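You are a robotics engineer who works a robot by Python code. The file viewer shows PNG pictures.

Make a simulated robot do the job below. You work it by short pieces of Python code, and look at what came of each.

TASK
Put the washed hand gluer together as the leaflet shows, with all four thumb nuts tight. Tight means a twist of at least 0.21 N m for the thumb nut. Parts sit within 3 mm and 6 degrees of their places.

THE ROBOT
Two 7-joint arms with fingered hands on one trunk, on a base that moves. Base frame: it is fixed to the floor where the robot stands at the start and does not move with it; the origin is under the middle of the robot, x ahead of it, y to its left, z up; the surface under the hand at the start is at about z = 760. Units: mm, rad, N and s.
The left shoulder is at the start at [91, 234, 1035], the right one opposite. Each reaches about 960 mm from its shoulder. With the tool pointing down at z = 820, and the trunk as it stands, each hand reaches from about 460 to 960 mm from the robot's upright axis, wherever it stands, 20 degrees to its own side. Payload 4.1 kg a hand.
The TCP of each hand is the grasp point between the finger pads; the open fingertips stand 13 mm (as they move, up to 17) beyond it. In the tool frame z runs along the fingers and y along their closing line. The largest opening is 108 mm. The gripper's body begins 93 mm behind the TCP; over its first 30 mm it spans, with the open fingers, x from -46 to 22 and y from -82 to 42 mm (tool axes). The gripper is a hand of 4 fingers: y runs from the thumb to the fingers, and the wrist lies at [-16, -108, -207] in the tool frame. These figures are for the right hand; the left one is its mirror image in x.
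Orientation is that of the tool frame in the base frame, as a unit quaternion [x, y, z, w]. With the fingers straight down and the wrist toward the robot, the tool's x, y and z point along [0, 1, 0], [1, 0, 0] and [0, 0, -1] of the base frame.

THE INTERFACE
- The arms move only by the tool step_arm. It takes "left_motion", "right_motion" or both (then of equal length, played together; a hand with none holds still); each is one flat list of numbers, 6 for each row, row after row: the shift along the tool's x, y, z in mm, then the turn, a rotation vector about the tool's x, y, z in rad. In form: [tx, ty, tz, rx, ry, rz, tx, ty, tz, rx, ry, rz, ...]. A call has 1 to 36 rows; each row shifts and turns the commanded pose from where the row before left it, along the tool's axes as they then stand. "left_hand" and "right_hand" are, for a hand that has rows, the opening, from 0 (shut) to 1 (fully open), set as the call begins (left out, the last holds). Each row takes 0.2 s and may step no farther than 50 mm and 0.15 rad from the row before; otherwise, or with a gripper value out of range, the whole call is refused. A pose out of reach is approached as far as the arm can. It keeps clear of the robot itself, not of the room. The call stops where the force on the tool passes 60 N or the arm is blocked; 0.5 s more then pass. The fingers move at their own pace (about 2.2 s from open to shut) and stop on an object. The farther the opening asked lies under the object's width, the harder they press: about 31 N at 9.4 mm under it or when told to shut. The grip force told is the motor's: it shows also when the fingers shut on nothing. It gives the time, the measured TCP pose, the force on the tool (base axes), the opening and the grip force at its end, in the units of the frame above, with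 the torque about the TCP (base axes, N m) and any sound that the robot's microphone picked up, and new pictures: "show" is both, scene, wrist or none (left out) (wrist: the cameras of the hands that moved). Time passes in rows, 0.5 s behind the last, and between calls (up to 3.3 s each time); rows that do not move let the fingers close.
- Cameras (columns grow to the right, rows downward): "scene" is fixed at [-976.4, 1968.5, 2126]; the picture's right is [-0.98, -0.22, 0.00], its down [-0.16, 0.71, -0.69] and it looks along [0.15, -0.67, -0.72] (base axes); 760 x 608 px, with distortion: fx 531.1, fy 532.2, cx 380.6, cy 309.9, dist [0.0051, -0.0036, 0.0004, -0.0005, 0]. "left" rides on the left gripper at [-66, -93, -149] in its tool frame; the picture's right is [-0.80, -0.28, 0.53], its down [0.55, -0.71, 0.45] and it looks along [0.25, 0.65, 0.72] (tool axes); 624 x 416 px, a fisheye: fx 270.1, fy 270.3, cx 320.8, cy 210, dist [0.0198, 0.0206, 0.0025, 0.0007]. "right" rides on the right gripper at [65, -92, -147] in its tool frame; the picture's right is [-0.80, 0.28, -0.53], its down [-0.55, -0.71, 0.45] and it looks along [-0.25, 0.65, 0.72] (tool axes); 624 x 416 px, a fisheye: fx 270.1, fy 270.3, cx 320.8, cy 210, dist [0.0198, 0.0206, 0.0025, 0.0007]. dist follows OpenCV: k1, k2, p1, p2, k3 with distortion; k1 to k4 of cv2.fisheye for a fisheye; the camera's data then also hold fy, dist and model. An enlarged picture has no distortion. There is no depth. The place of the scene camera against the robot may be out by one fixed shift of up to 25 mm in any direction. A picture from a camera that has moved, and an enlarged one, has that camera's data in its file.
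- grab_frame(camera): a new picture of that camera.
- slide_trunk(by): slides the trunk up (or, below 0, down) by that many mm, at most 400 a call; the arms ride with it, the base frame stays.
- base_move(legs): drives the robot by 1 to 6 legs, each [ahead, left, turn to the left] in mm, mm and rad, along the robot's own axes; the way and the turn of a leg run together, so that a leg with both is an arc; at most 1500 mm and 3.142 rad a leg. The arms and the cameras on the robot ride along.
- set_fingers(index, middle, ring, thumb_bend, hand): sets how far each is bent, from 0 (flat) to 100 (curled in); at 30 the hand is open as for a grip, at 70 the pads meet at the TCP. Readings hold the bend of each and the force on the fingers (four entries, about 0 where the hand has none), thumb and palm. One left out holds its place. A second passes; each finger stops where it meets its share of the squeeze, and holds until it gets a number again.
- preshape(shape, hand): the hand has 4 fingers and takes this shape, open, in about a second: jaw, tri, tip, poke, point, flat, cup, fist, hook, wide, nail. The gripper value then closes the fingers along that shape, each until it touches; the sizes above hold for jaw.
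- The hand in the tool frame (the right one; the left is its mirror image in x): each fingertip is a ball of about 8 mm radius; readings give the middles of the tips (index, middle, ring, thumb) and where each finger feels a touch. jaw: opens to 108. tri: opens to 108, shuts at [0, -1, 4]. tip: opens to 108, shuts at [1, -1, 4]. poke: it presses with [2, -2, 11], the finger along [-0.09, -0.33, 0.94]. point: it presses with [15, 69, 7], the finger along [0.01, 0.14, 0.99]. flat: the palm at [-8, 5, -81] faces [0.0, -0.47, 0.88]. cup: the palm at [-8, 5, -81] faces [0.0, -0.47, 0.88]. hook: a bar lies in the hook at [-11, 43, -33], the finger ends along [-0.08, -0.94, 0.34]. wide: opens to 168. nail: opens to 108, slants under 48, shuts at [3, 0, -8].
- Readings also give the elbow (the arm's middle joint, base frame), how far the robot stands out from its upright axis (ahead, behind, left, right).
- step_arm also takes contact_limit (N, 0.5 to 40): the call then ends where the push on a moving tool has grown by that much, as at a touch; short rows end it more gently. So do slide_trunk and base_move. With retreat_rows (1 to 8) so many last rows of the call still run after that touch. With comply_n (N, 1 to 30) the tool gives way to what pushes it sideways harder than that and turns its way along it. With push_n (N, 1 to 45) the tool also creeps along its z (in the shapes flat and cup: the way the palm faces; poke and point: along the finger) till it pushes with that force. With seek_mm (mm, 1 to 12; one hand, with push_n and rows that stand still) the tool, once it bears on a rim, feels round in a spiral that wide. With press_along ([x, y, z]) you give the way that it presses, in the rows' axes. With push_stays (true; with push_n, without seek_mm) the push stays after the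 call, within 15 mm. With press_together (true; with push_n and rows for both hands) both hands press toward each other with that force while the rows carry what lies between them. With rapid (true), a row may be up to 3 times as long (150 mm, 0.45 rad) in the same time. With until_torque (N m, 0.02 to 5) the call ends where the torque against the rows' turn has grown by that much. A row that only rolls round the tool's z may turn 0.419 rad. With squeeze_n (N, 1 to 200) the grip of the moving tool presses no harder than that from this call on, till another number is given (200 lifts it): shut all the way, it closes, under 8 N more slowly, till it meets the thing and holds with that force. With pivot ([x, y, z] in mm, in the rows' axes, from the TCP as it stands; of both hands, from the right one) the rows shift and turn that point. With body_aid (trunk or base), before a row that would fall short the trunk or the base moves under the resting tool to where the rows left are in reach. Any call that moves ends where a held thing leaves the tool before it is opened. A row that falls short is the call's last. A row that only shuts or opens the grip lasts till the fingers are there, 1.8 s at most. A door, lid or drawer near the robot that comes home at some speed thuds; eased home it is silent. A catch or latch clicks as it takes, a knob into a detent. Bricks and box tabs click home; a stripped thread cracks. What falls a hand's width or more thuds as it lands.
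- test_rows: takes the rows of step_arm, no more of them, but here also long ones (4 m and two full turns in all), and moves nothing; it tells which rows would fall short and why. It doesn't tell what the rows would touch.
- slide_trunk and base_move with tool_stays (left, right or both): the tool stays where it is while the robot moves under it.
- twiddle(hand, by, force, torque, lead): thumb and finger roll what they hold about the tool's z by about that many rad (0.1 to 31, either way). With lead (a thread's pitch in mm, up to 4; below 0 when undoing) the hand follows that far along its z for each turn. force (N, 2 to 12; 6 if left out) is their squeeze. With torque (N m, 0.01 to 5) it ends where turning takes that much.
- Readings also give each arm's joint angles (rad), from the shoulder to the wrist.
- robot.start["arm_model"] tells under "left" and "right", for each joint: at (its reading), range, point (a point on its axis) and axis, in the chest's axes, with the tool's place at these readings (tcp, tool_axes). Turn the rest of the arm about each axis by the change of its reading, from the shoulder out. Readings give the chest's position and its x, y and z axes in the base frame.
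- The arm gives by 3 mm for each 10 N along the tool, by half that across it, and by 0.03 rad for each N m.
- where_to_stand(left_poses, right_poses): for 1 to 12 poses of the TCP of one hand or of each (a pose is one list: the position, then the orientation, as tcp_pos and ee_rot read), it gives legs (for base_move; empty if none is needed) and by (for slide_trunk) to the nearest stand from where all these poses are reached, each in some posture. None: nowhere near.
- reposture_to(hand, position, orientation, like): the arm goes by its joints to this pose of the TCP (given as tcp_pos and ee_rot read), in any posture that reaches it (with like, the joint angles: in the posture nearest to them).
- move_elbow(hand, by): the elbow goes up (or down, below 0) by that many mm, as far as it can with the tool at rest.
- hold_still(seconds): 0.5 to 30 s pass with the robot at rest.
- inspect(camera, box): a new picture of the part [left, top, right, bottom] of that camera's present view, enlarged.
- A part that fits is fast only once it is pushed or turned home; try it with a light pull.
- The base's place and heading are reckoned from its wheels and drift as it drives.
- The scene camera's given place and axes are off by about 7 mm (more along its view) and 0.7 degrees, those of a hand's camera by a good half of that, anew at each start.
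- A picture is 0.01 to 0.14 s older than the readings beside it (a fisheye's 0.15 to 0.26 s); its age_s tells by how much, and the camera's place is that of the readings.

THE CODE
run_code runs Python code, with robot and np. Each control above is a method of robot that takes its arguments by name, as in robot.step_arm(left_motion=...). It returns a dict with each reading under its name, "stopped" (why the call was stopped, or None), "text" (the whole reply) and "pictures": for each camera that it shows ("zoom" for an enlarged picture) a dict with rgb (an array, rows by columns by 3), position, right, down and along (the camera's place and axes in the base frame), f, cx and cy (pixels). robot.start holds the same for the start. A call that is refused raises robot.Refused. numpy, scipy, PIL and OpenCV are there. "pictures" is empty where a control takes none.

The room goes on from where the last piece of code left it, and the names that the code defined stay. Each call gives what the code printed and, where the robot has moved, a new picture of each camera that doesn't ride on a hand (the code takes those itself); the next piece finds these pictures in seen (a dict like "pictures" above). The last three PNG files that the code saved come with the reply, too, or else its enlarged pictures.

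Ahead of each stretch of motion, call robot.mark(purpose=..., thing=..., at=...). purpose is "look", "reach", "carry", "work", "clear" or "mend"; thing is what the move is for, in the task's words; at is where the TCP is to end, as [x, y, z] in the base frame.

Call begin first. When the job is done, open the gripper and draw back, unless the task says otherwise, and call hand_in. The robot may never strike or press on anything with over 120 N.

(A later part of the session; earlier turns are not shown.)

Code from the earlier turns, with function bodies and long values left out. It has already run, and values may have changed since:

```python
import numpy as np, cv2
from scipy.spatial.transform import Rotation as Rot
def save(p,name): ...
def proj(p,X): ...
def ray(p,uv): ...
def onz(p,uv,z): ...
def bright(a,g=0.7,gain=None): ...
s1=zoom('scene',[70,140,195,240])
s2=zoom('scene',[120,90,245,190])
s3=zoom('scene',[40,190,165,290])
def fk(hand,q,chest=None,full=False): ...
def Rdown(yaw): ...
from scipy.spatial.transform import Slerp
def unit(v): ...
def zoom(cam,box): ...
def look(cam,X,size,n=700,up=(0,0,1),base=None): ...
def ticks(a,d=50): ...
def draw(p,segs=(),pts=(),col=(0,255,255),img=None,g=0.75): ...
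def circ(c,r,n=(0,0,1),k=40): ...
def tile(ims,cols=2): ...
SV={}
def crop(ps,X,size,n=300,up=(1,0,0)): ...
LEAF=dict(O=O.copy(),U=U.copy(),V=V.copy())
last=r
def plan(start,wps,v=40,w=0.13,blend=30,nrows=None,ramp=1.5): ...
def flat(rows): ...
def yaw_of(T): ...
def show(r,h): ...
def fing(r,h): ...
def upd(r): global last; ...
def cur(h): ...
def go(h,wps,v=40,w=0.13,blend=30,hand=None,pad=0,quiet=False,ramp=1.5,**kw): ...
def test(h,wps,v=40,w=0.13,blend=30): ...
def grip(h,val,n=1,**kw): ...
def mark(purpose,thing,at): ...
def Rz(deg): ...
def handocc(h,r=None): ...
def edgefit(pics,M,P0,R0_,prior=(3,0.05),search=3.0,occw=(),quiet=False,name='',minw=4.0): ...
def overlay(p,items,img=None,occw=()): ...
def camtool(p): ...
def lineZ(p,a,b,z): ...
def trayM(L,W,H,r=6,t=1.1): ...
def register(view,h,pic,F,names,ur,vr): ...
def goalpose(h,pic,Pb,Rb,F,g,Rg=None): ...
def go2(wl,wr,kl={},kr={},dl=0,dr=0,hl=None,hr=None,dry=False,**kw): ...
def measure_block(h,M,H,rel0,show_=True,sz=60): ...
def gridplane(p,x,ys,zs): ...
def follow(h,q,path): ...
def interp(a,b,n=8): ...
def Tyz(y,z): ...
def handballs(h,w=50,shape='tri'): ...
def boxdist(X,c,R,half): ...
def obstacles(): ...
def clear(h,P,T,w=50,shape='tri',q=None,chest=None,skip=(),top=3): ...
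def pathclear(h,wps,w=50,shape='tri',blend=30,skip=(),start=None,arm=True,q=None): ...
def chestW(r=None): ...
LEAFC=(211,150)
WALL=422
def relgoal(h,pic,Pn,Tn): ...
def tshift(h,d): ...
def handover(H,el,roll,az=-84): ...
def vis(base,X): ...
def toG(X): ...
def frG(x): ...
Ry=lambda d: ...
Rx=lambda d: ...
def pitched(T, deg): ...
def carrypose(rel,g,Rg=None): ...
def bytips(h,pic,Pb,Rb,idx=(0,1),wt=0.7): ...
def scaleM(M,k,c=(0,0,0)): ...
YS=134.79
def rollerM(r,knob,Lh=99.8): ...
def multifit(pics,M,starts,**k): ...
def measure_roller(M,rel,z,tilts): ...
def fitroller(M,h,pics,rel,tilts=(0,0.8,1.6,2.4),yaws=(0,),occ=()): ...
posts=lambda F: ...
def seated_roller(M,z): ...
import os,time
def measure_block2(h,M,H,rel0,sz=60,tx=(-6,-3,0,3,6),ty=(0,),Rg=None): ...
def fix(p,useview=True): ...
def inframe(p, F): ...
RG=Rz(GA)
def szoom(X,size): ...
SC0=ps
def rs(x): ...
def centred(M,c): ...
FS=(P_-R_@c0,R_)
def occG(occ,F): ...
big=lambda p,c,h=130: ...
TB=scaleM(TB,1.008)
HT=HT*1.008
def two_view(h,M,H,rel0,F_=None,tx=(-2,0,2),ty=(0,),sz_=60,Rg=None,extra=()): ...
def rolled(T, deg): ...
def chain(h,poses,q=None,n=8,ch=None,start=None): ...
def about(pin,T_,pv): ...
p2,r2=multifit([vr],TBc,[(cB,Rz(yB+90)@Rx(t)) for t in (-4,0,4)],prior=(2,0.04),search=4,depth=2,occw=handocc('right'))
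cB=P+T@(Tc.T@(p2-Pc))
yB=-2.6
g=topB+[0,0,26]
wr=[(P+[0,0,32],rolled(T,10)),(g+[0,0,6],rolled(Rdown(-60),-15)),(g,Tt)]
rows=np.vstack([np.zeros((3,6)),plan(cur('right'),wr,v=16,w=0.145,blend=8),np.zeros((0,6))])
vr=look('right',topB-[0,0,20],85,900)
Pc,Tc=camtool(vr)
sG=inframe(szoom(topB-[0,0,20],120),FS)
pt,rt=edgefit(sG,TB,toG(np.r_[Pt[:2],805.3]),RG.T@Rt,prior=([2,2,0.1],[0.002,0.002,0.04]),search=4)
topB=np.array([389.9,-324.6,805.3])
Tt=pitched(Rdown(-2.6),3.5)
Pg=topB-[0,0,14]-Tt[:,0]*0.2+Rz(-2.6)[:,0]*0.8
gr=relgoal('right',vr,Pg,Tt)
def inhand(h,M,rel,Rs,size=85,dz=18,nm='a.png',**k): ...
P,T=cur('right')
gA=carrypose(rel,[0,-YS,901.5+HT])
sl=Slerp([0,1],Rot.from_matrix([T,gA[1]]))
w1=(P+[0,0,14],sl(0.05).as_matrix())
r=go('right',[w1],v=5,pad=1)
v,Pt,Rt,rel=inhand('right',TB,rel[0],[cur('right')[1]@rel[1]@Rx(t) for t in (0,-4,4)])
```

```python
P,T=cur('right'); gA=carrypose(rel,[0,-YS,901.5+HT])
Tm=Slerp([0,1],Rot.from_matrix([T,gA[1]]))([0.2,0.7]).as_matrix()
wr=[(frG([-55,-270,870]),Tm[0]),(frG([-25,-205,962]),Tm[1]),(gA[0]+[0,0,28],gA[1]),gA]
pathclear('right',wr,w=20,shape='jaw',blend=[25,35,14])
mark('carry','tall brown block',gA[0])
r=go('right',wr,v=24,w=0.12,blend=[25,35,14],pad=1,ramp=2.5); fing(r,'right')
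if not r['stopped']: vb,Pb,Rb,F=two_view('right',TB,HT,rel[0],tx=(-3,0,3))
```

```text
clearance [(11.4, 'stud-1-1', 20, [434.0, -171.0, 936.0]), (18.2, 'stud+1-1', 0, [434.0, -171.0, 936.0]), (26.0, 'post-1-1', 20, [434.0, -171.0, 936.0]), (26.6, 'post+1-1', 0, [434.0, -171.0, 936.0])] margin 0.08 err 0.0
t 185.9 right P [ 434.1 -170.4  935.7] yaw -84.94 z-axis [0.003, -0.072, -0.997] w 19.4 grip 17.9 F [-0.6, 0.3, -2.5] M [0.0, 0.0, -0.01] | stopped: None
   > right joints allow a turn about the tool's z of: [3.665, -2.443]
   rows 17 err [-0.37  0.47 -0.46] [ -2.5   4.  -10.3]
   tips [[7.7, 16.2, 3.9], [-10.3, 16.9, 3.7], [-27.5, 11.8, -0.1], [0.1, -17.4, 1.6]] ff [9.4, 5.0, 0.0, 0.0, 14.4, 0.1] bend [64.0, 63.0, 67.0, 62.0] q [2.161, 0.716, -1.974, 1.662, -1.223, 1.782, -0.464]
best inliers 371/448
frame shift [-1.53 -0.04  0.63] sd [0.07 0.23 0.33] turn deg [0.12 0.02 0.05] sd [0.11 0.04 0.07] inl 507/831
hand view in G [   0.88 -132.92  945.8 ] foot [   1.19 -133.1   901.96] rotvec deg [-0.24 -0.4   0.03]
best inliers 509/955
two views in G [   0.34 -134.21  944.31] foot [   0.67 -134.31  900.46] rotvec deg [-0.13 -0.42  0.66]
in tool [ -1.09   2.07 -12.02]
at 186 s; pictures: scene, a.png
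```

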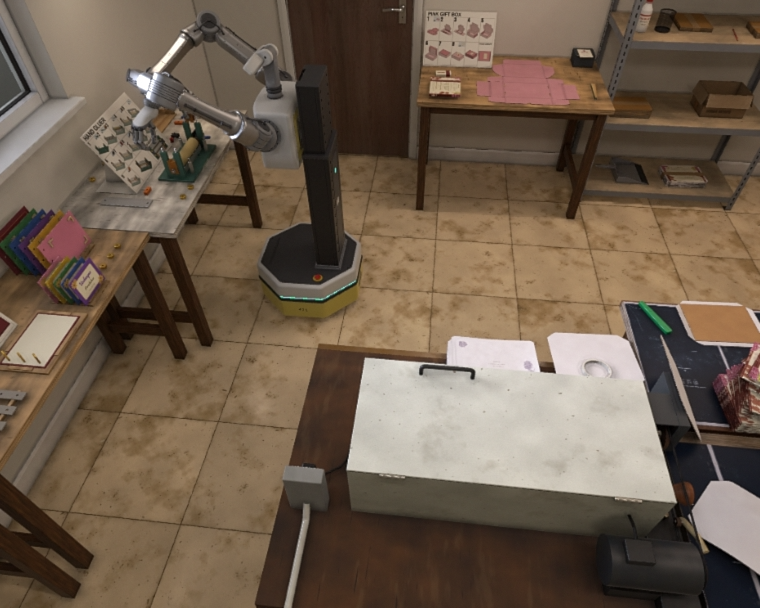

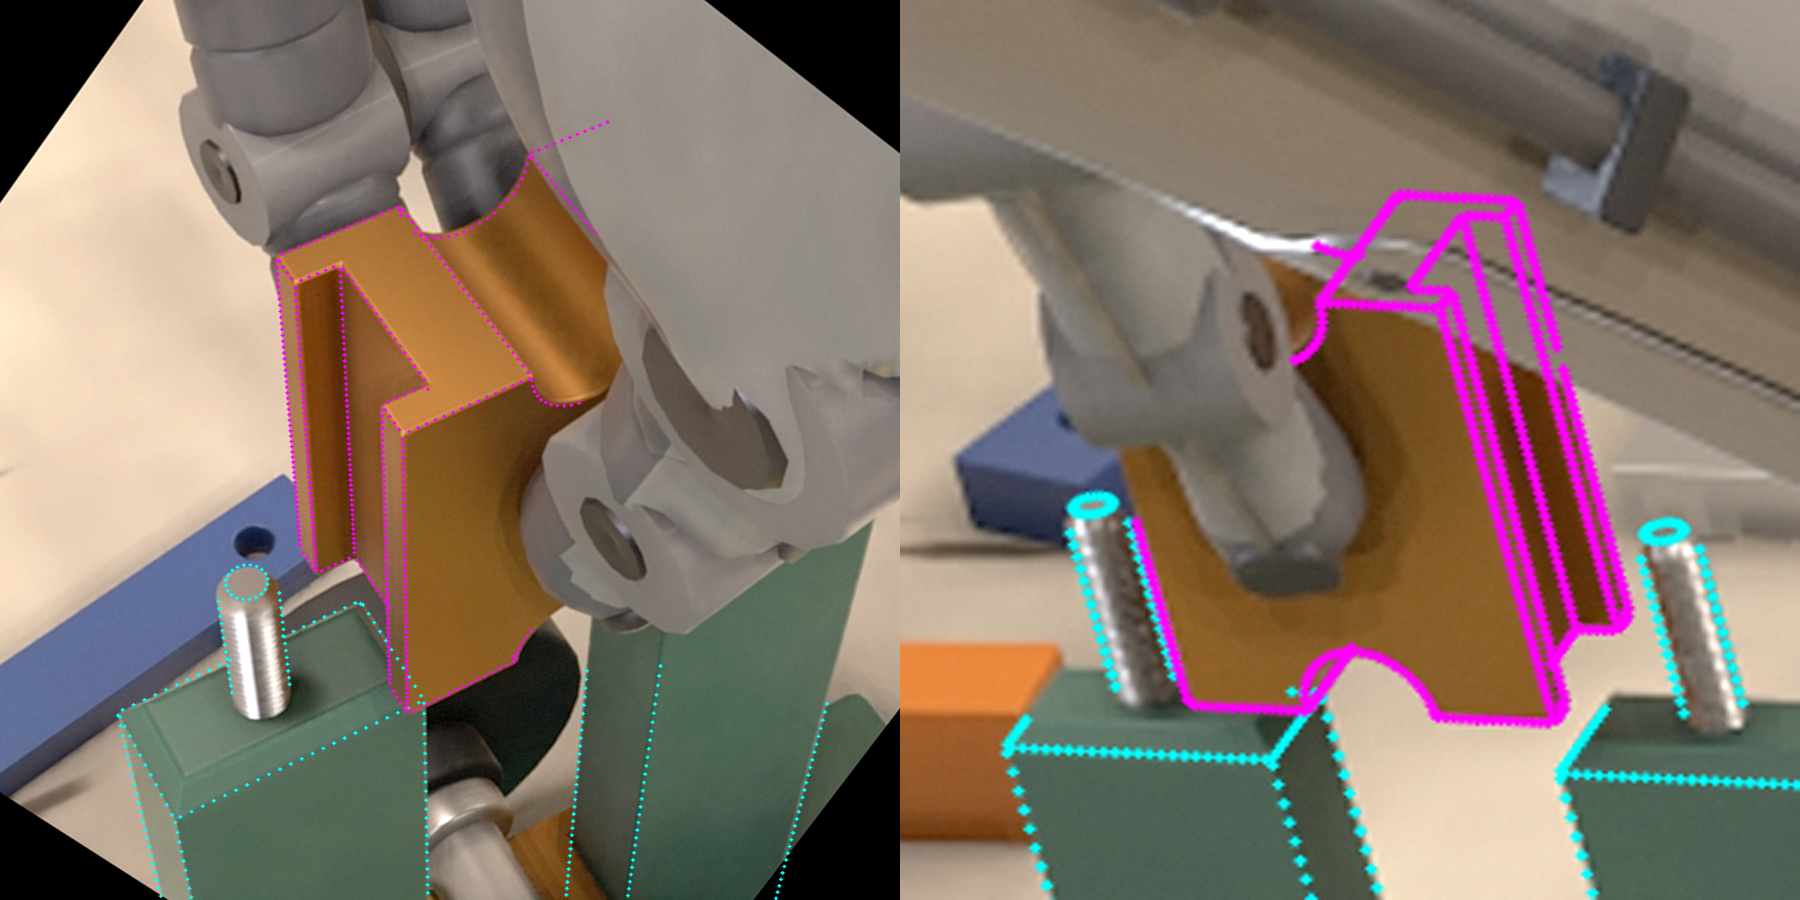

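```python
g1=goalpose('right',vb,Pb,Rb,F,[0,-YS+0.1,897.5+HT]); g2=goalpose('right',vb,Pb,Rb,F,[0,-YS+0.1,876+HT])
mark('carry','tall brown block',g2[0])
r=go('right',[g1,g2],v=3.5,blend=1,contact_limit=6); fing(r,'right')
vb,Pb,Rb,F=two_view('right',TB,HT,[-0.8,1.6,-13],tx=(-3,0,3))
```

```text
t 188.2 right P [ 435.6 -171.5  912.1] yaw -85.40 z-axis [0.001, -0.072, -0.997] w 19.4 grip 17.8 F [-1.4, 1.8, -1.6] M [0.03, -0.01, 0.0] | stopped: None
   > right joints allow a turn about the tool's z of: [3.665, -2.443]
   rows 9 err [ 1.86 -0.63  0.87] [-1.5 -5.9  3.3]
   tips [[7.7, 16.2, 3.9], [-10.3, 16.9, 3.7], [-27.5, 11.8, -0.1], [0.1, -17.4, 1.6]] ff [9.1, 4.8, 0.1, 0.0, 15.3, 0.0] bend [64.0, 64.0, 67.0, 62.0] q [2.131, 0.7, -1.993, 1.67, -1.232, 1.745, -0.435]
best inliers 341/438
frame shift [-1.42  0.33 -1.4 ] sd [0.06 0.23 0.34] turn deg [ 0.08  0.03 -0.02] sd [0.14 0.04 0.07] inl 493/793
hand view in G [   0.8  -134.67  922.52] foot [   0.29 -134.33  878.68] rotvec deg [ 0.43  0.66 -0.54]
best inliers 419/761
two views in G [   0.44 -135.44  921.48] foot [   0.03 -134.97  877.64] rotvec deg [ 0.62  0.53 -0.32]
in tool [ -0.85   1.47 -12.52]
at 188 s; pictures: scene, a.png
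```

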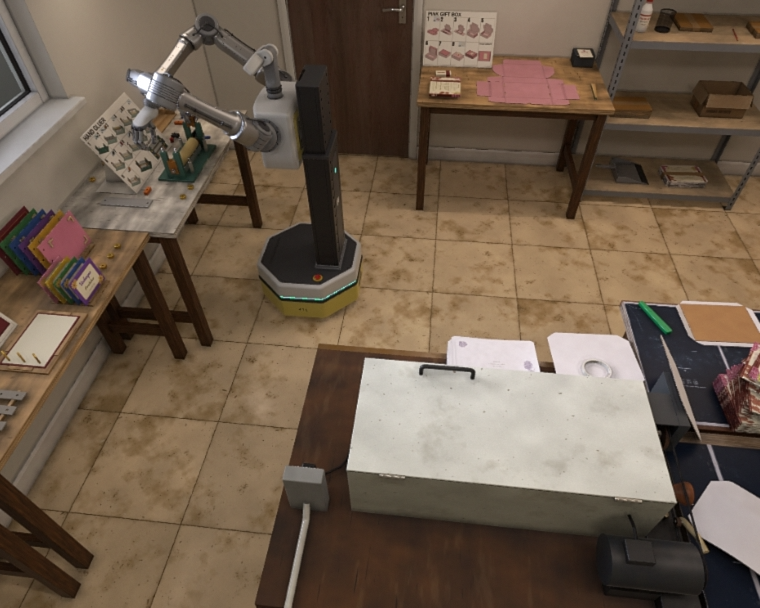

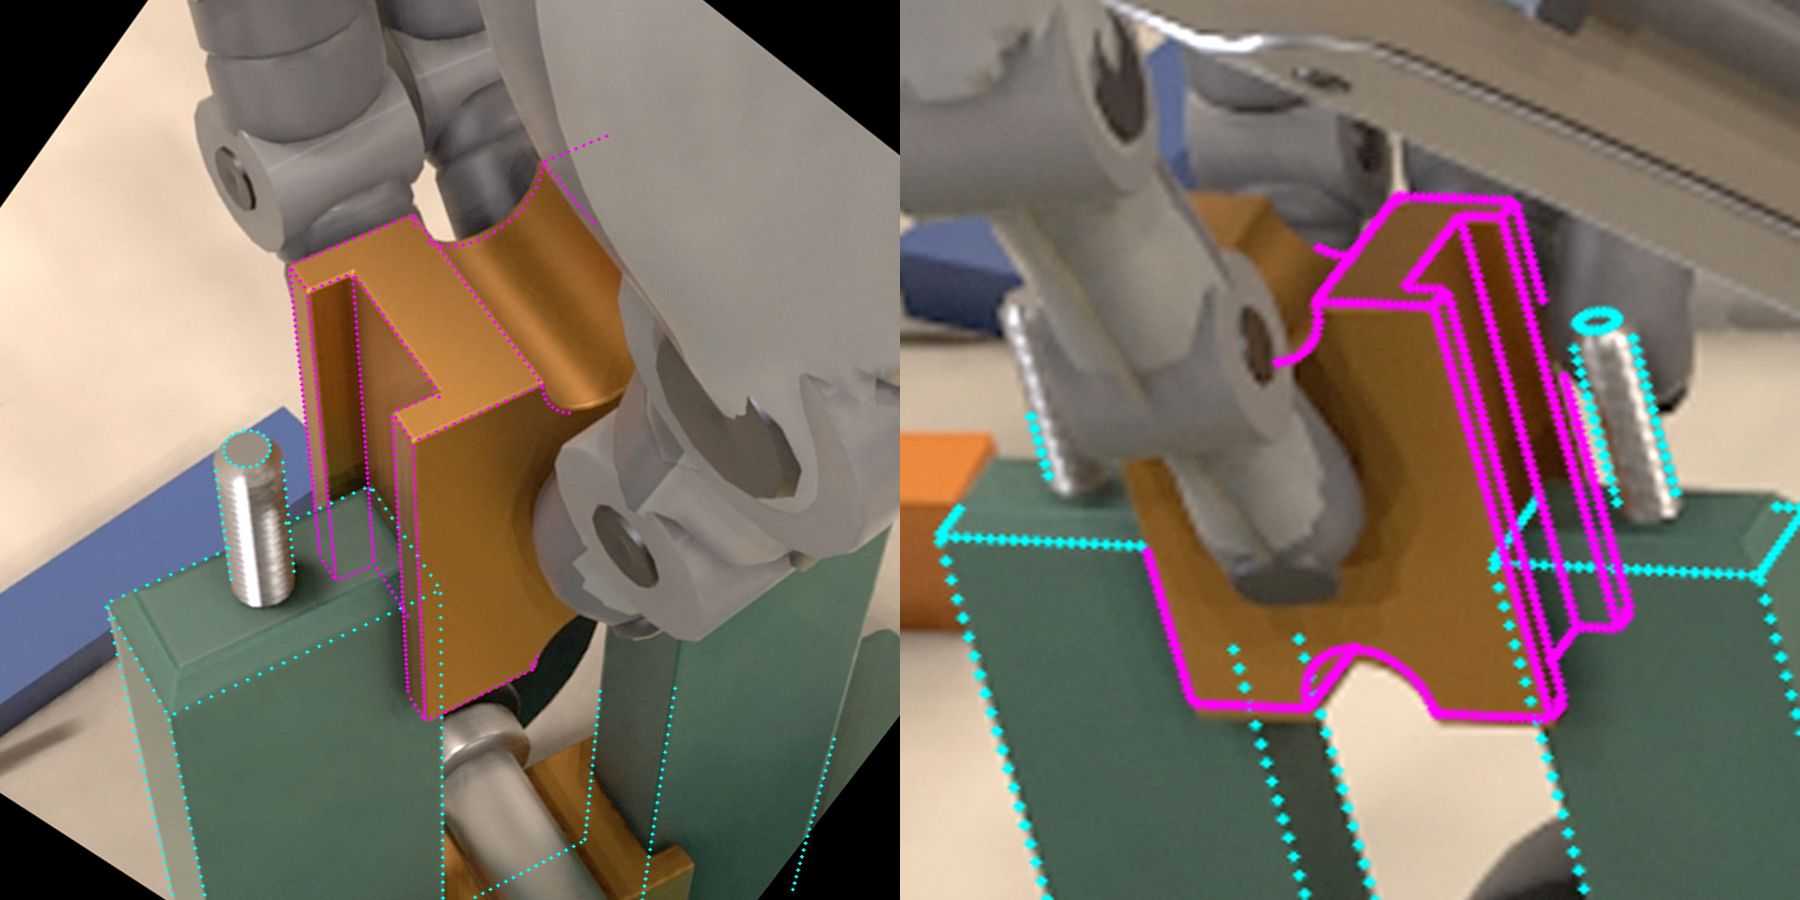

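```python
r=upd(robot.set_fingers(ring=59,hand='right')); show(r,'right'); fing(r,'right')
if r['right_finger_force']>8 and r['right_fingertips'][2][1]>15.5:
    g2=goalpose('right',vb,Pb,Rb,F,[0,-YS+0.2,811+HT]); g1=(g2[0]+[0,0,55],g2[1])
    mark('carry','tall brown block',g2[0])
    r=go('right',[g1,g2],v=5,blend=1,contact_limit=7,pad=1); fing(r,'right')
vb,Pb,Rb,F=two_view('right',TB,HT,[-0.8,1.6,-13],tx=(-3,0,3))
```

```text
t 189.2 right P [ 435.7 -171.6  912.1] yaw -85.40 z-axis [0.001, -0.072, -0.997] w 18.9 grip 14.4 F [-1.0, 1.6, -2.9] M [0.03, 0.01, -0.03] | stopped: None
   tips [[8.2, 15.6, 4.2], [-9.6, 15.6, 3.6], [-27.0, 23.0, -0.1], [0.3, -18.0, 3.5]] ff [8.7, 4.6, 0.0, 0.0, 14.7, 0.0] bend [65.0, 64.0, 59.0, 62.0] q [2.131, 0.7, -1.993, 1.67, -1.232, 1.745, -0.435]
t 193.2 right P [ 434.  -171.5  847.7] yaw -85.30 z-axis [0.009, -0.082, -0.997] w 18.9 grip 15.4 F [0.1, -2.4, 0.4] M [0.0, -0.01, -0.01] | stopped: stopped in row 16 (right hand): the force on the tool changed by as much as was asked; the commanded pose now lies on the row's line, as far along as the tool got
   > right joints allow a turn about the tool's z of: [3.665, -2.269]
   > stopped in row 16 (right hand): the force on the tool changed by as much as was asked; the commanded pose now lies on the row's line, as far along as the tool got
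   rows 16 err [-1.3  -0.63  2.23] [ 0.1  2.  -3.2]
   tips [[8.1, 16.0, 4.2], [-9.9, 17.1, 4.3], [-27.0, 23.0, -0.1], [0.6, -16.8, 2.5]] ff [10.3, 6.7, 0.0, 0.0, 13.9, 0.0] bend [64.0, 64.0, 59.0, 62.0] q [2.044, 0.634, -2.03, 1.684, -1.285, 1.658, -0.346]
best inliers 212/443
frame shift [-1.43  0.81  0.95] sd [0.05 0.2  0.33] turn deg [0.07 0.04 0.05] sd [0.17 0.05 0.08] inl 324/482
hand view in G [   0.02 -133.67  856.53] foot [   0.14 -134.04  812.68] rotvec deg [-0.48 -0.17 -1.78]
best inliers 206/472
two views in G [   0.6  -133.02  857.7 ] foot [   0.77 -133.56  813.85] rotvec deg [-0.7  -0.24 -1.01]
in tool [ -0.28  -0.33 -14.9 ]
at 193 s; pictures: scene, a.png
```

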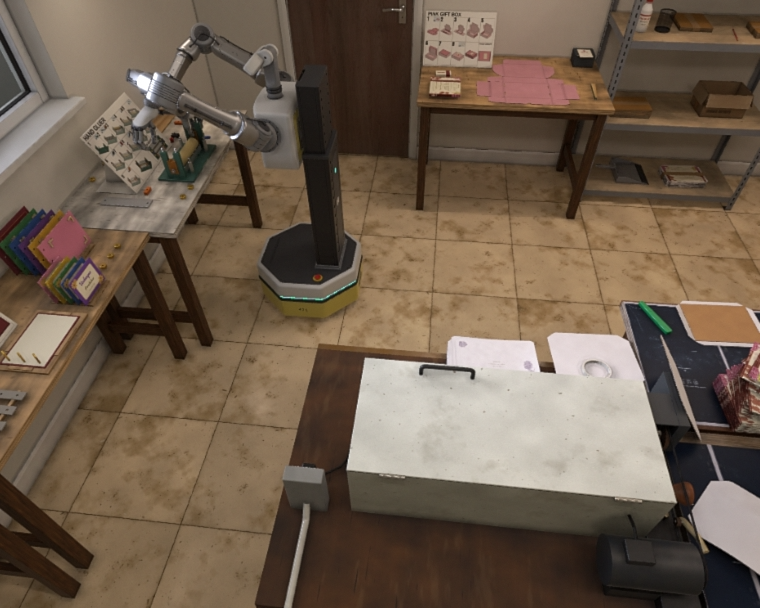

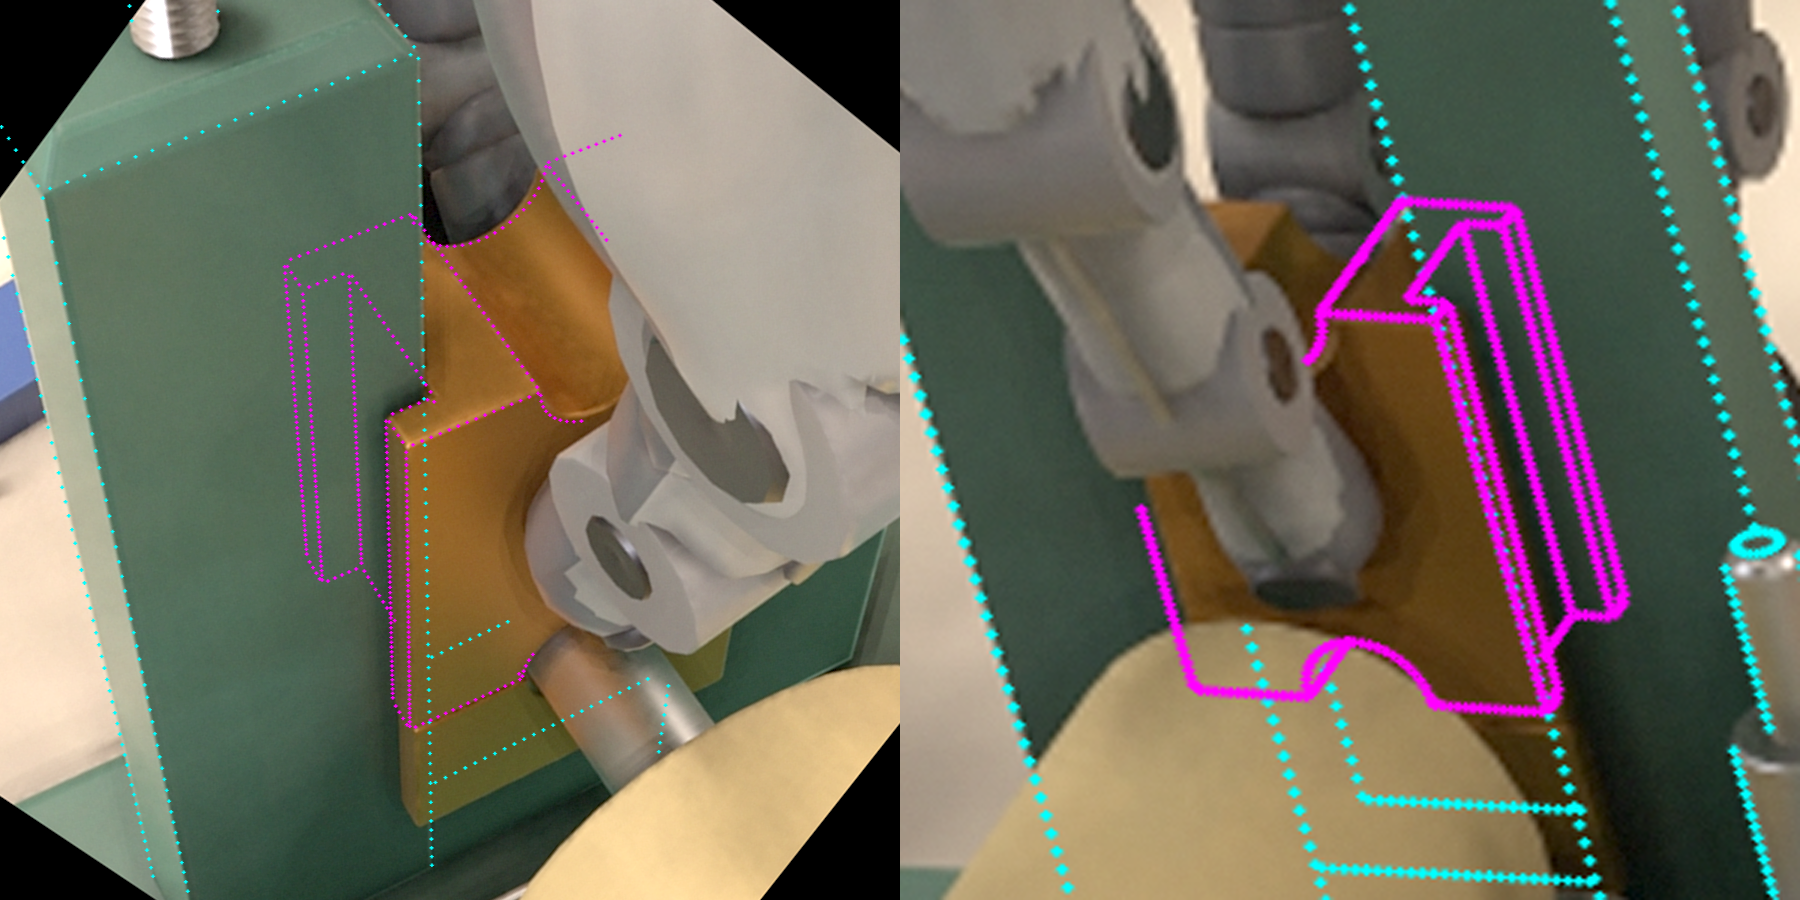

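```python
s1=inframe(szoom(frG([330,120,800]),420),FS); s2=inframe(szoom(frG([350,100,1000]),1100),FS); s3=inframe(szoom(frG([100,-100,400]),1500),FS); s4=inframe(szoom(frG([380,120,765]),170),FS)
def gridG(p,z,xs,ys,col=(0,255,255)):
    return draw(p,[[(x,ys[0],z),(x,ys[-1],z)] for x in xs]+[[(xs[0],y,z),(xs[-1],y,z)] for y in ys],col=col)
save(tile([ticks(bright(s1)),ticks(bright(s2)),ticks(bright(s3)),ticks(bright(s4))]),'a.png')
```

```text
Traceback (most recent call last):
  File "code142", line 1, in <module>
    s1=inframe(szoom(frG([330,120,800]),420),FS); s2=inframe(szoom(frG([350,100,1000]),1100),FS); s3=inframe(szoom(frG([100,-100,400]),1500),FS); s4=inframe(szoom(frG([380,120,765]),170),FS)
                                                             ~~~~~^^^^^^^^^^^^^^^^^^^^^^^^^^
  File "code112", line 13, in szoom
    return zoom('scene',[c[0]-hw*1.25,c[1]-hw,c[0]+hw*1.25,c[1]+hw])
Refused: -85 is not a number from 0 to 760
at 193 s; pictures: 801_zoom.png
```

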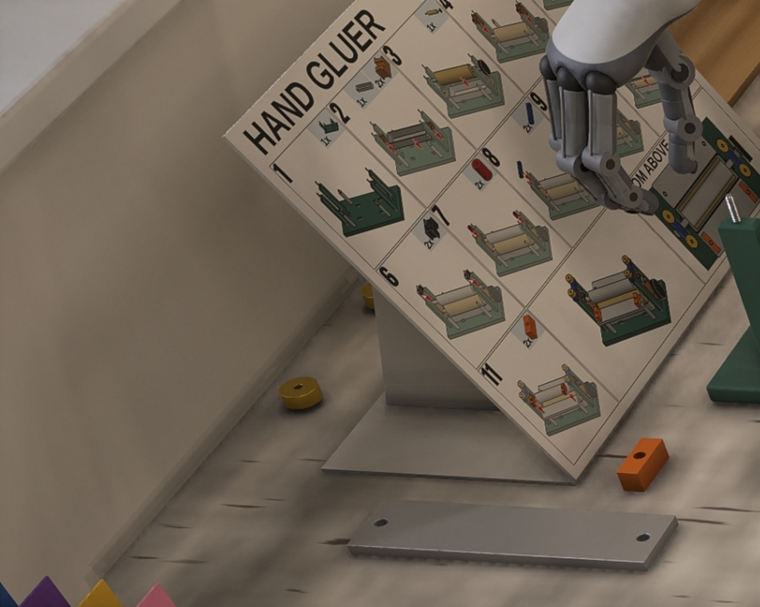

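```python
def szoom(X,size):
    s=fix(SC0); c=proj(s,X)[0]; D=np.linalg.norm(np.array(X)-s['position']); hw=size/2/D*531/max(0.5,unit(np.array(X)-s['position'])@s['along'])**1.5
    c=np.clip(c,[hw*1.25,hw],[760-hw*1.25,608-hw])
    return zoom('scene',[c[0]-hw*1.25,c[1]-hw,c[0]+hw*1.25,c[1]+hw])
s1=inframe(szoom(frG([330,120,800]),420),FS); s2=inframe(szoom(frG([350,100,1000]),900),FS); s3=inframe(szoom(frG([0,-100,400]),1300),FS); s4=inframe(szoom(frG([380,120,765]),170),FS)
save(tile([ticks(bright(s1)),ticks(bright(s2)),ticks(bright(s3)),ticks(bright(s4))]),'a.png')
print(list(SV.keys())); print(LEAF,LEAFC,WALL)
```

```text
['L0', 'R0', 'L1', 'R1', 'L2', 'L3', 'L4', 'L5', 'R2', 'R3', 'L7', 'R5', 'R6']
{'O': array([ 675.04,  262.89, 1022.73]), 'U': array([ 0.11, -0.99, -0.  ]), 'V': array([-0.5 , -0.05, -0.87])} (211, 150) 422
at 193 s; pictures: a.png
```

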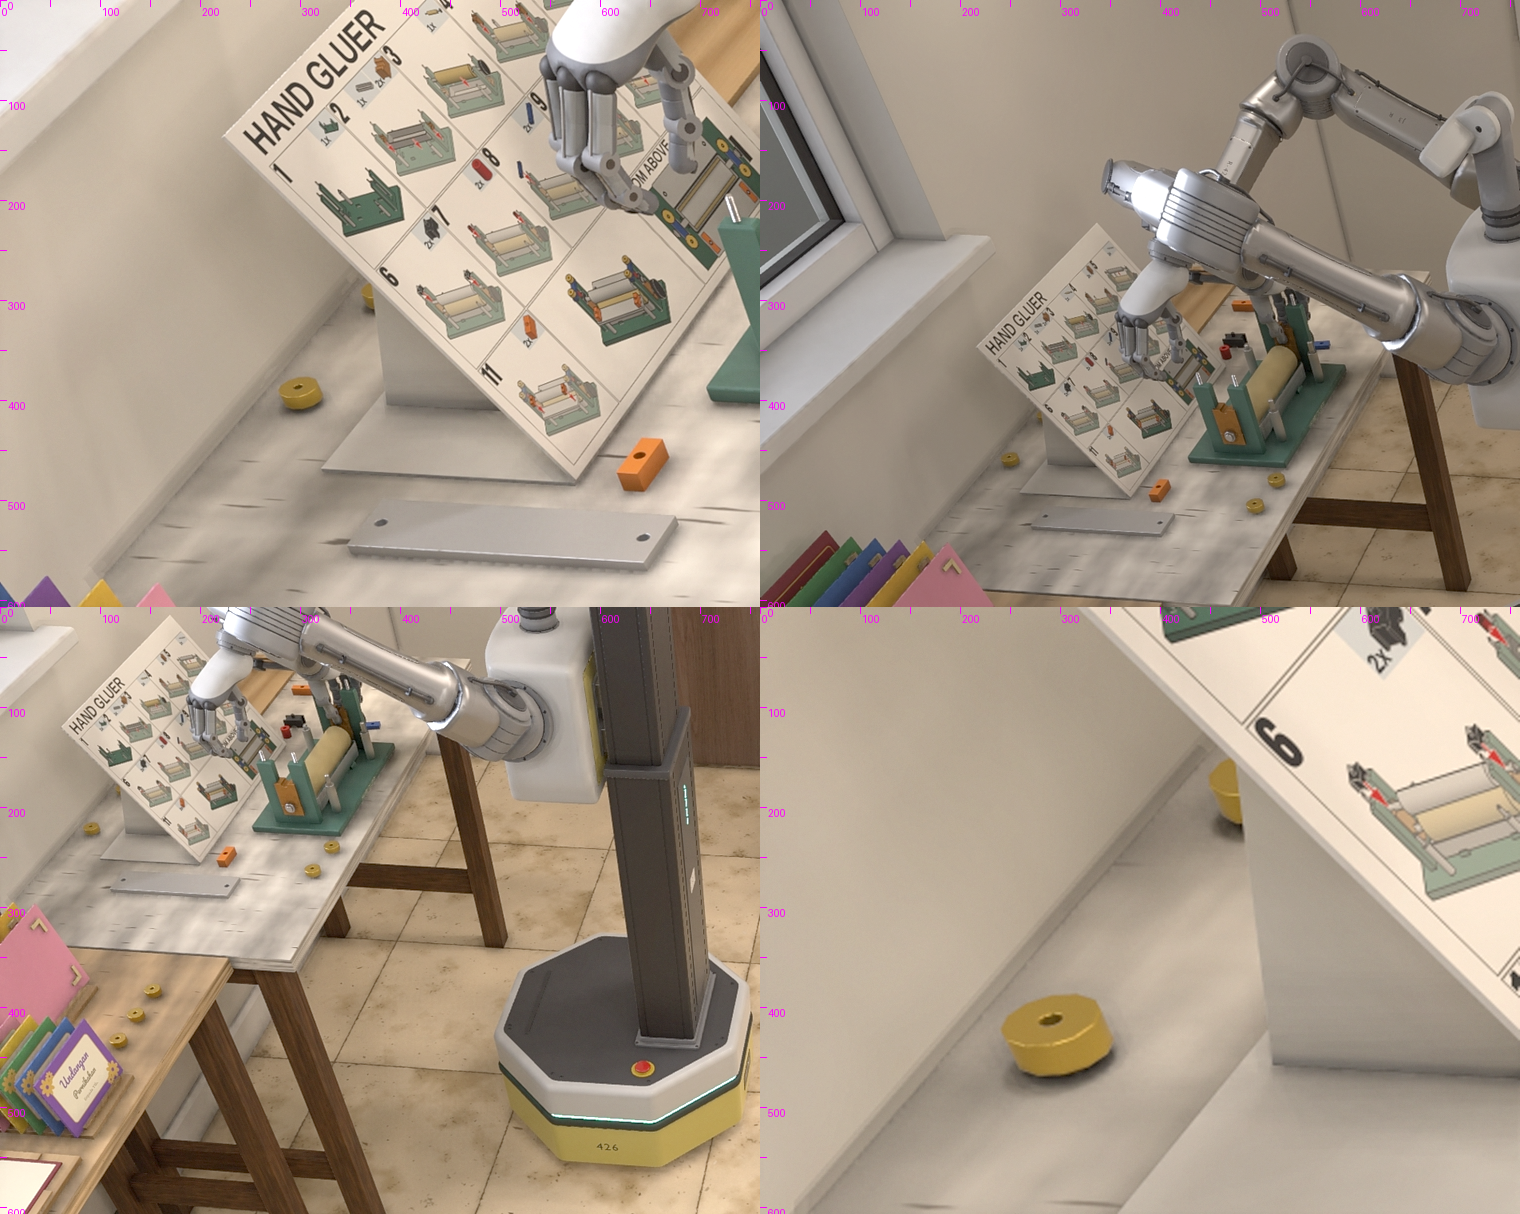

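```python
def onx(p,uv,x):
    d=ray(p,uv); o=p['position']; return o+d*(x-o[0])/d[0]
def ony(p,uv,y):
    d=ray(p,uv); o=p['position']; return o+d*(y-o[1])/d[1]
print('foot plate',onz(s1,(322,469),759),onz(s1,(576,481),759),'gusset foot',onz(s1,(386,404),759),onz(s1,(495,411),759),onz(s4,(513,457),759))
gy=onz(s4,(513,457),759)[1]; print('gusset back edge',ony(s4,(476,150),gy),ony(s1,(374,290),gy))
print('nut far',onz(s4,(291,412),768),'nut4 left edge',onz(s4,(449,175),768))
print('table back edge',onz(s1,(90,575),757),onz(s4,(35,600),757),onz(s4,(445,155),757),'shadow line',onz(s1,(82,565),757),onz(s4,(438,138),757))
for wx in (422,435):
    a=onx(s2,(185,238),wx); print('sill at wall',a,'corner',onz(s2,(230,237),a[2]),'front',onz(s2,(0,422),a[2]))
print('leaflet TL',ony(s1,(223,135),270),'BL',onz(s1,(576,480),759))
print('table front-left corner',onz(s3,(294,357),757),'front right',onz(s3,(470,52),757),'leg foot',onz(s3,(500,338),-4.5),onz(s3,(340,328),-4.5))
print('pink card top',[onx(s2,(189,545),x) for x in (100,150,200)],'dark card',[onx(s2,(65,531),x) for x in (300,350,400)])
print('robot in G',toG([-109.8,-92.4,0]),last['robot x, y, heading'])
ims=[]
for k_,X in (('R2',[330,-100,780]),('R3',[330,-100,780]),('R5',[330,-100,780]),('R6',[330,-100,780])):
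    try: ims.append(bright(crop(SV[k_],frG(X),300,500,up=(0,0,1))))
    except Exception as e: print(k_,e)
```

```text
foot plate [328.86 271.37 759.  ] [139.17 267.7  759.  ] gusset foot [321.37 187.15 759.  ] [236.71 188.06 759.  ] [320.57 188.14 759.  ]
gusset back edge [289.79 188.14 862.31] [290.53 188.14 856.2 ]
nut far [387.09 184.88 768.  ] nut4 left edge [401.32  56.71 768.  ]
table back edge [431.63 406.89 757.  ] [426.95 268.98 757.  ] [420.77  29.   757.  ] shadow line [443.39 396.35 757.  ] [427.55  19.86 757.  ]
sill at wall [ 422.     59.53 1085.69] corner [ 351.82   49.58 1085.69] front [ 392.4   596.42 1085.69]
sill at wall [ 435.     42.67 1077.29] corner [ 364.25   32.64 1077.29] front [ 405.16  583.94 1077.29]
leaflet TL [ 288.03  270.   1021.57] BL [139.7  266.51 759.  ]
table front-left corner [-137.96  527.86  757.  ] front right [-125.63 -549.25  757.  ] leg foot [ -70.76 -498.42   -4.5 ] [ 364.66 -497.74   -4.5 ]
pink card top [array([100.  , 720.36, 997.72]), array([150.  , 665.08, 953.74]), array([200.  , 609.79, 909.76])] dark card [array([300.  , 687.57, 982.08]), array([350.  , 638.69, 943.54]), array([400.  , 589.8 , 905.01])]
robot in G [-532.32    1.55   -4.53] [-109.8, -92.4, 0.118]
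at 193 s; pictures: none, as the robot has not moved
```

```python
P,T=cur('left'); q=np.array(last['left_joint angles']); p_,t_,pts,axs=fk('left',q,chestW(),True)
print('tcp err',p_-P); print('joints in tool\n',np.round((pts-P)@T,0)); print('axes in tool\n',np.round(axs@T,2)); print('elbow',last['left_elbow'],pts[3]); print([np.linalg.norm(pts[i+1]-pts[i]).round() for i in range(6)])
sA=inframe(szoom(P+T@[0,-60,-150],360),FS); sB=inframe(szoom(P+T@[0,-160,-250],700),FS)
B=handballs('left',36,'jaw'); X=np.array([toG(x) for x in P+B[:,:3]@T.T]); d=unit(X[0]-sA['position'])
cs=[circ(x,r_,d) for x,r_ in zip(X,B[:,3])]
arm=[circ(toG(x),52,d) for x in np.vstack([np.linspace(pts[5],pts[3],6),np.linspace(pts[3],pts[1],6)])]
save(tile([ticks(bright(sA)),draw(sA,cs),ticks(bright(sB)),draw(sB,arm,pts=[toG(x) for x in pts])]),'a.png')
```

```text
tcp err [-3.49 -0.87  1.56]
joints in tool
 [[ 386. -285.  -19.]
 [ 400. -222.  -54.]
 [ 377. -139. -131.]
 [ 294.   47. -307.]
 [ 187.   25. -300.]
 [  20. -110. -208.]
 [  19.  -77. -164.]]
axes in tool
 [[-0.43 -0.85  0.3 ]
 [ 0.52 -0.5  -0.69]
 [ 0.19 -0.72  0.67]
 [-0.09  0.67  0.74]
 [ 0.88  0.4  -0.25]
 [-0.47  0.7  -0.53]
 [ 0.   -0.6  -0.8 ]]
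elbow [140.2, 362.1, 1312.7] [ 142.36  360.06 1310.48]
[np.float64(74.0), np.float64(115.0), np.float64(270.0), np.float64(110.0), np.float64(234.0), np.float64(55.0)]
at 193 s; pictures: a.png
```

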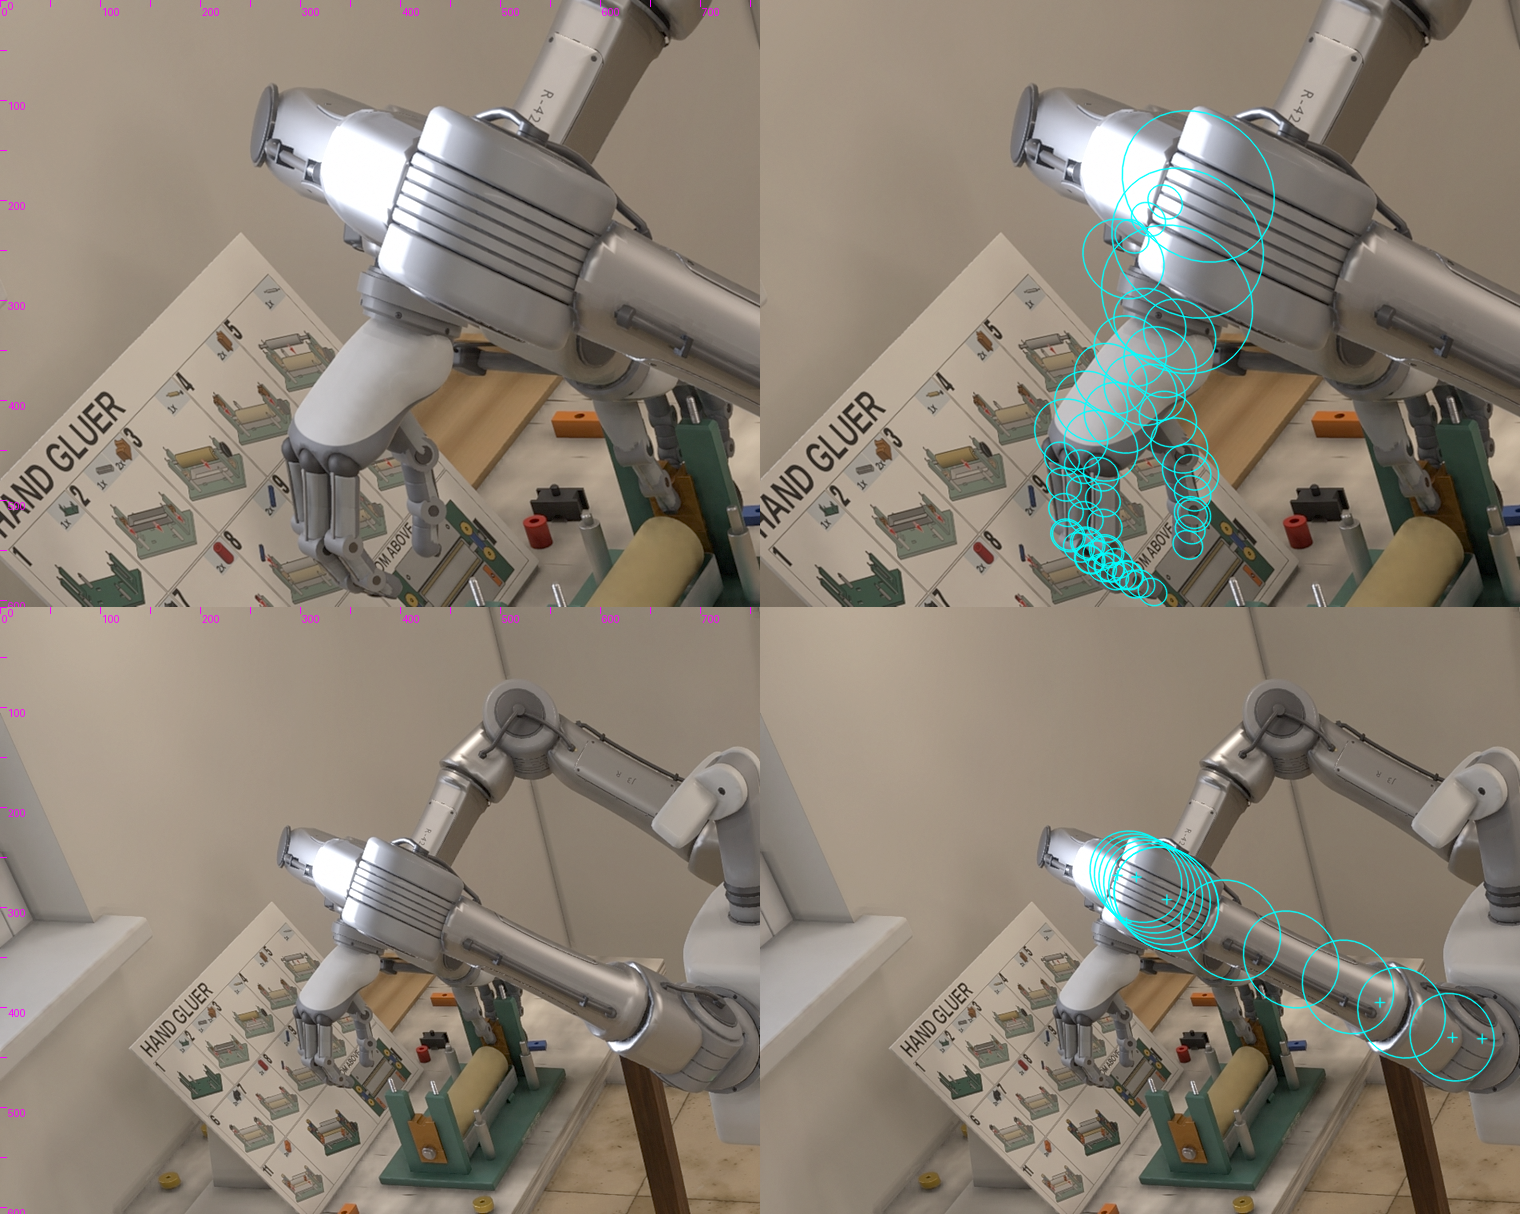

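```python
def raypt(p,uv,A,a):
    d=ray(p,uv); o=p['position']; M=np.stack([a,-d],1); t=np.linalg.lstsq(M,o-A,rcond=None)[0]; return t[0],np.linalg.norm(A+a*t[0]-o-d*t[1])
wG=toG(pts[5]); a6=RG.T@axs[5]; print(raypt(sA,(265,125),wG,a6),'px/mm',sA['f']/np.linalg.norm(wG-sA['position']))
def armframes(h,q=None):
    q=np.array(last[h+'_joint angles']) if q is None else q; p_,t_,pts,axs=fk(h,q,chestW(),True); return pts,axs
for h in ('left','right'):
    pts_,axs_=armframes(h); a=axs_[4]; b=axs_[5]; c=np.cross(a,b); print(h,'elbow, j5 in link5 frame',np.round([[(x-pts_[5])@e for e in (a,b,c)] for x in pts_[3:]],0).tolist(),'j7 axis',np.round([axs_[6]@e for e in (a,b,c)],2))
pts_,axs_=armframes('right'); sR=inframe(szoom(pts_[5]+[0,0,60],480),FS)
segs=[[toG(pts_[5]-axs_[5]*120),toG(pts_[5]+axs_[5]*120)],[toG(pts_[5]),toG(pts_[4]),toG(pts_[3]),toG(pts_[1])]]
ptsL,axsL=armframes('left'); segs+=[[toG(ptsL[5]),toG(ptsL[5]+axsL[5]*120)],[toG(ptsL[5]),toG(ptsL[4]),toG(ptsL[3]),toG(ptsL[1])]]
save(tile([ticks(draw(sR,segs,pts=[toG(pts_[5]+axs_[5]*120)])),ticks(draw(sA,segs))]),'a.png')
# older hand camera surveys that show the other arm
print({k:(len(v),v[0]['cam']) for k,v in SV.items()}); print(sorted(os.listdir('pics'))[-5:],len(os.listdir('pics')))
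```

```text
(np.float64(104.45259743986597), np.float64(3.2425251341041017)) px/mm 1.368784537317396
left elbow, j5 in link5 frame [[330.0, 34.0, 4.0], [224.0, 65.0, -0.0], [0.0, 0.0, 0.0], [2.0, -0.0, 55.0]] j7 axis [-0.04  0.   -1.  ]
right elbow, j5 in link5 frame [[-330.0, -35.0, -9.0], [-225.0, -65.0, -0.0], [0.0, 0.0, 0.0], [-5.0, 0.0, -55.0]] j7 axis [-0.09  0.   -1.  ]
{'L0': (20, 'left'), 'R0': (20, 'right'), 'L1': (20, 'left'), 'R1': (20, 'right'), 'L2': (25, 'left'), 'L3': (11, 'left'), 'L4': (20, 'left'), 'L5': (12, 'left'), 'R2': (9, 'right'), 'R3': (10, 'right'), 'L7': (8, 'left'), 'R5': (12, 'right'), 'R6': (4, 'right')}
['806_zoom.png', '807_zoom.json', '807_zoom.png', '808_zoom.json', '808_zoom.png'] 1428
at 193 s; pictures: a.png
```

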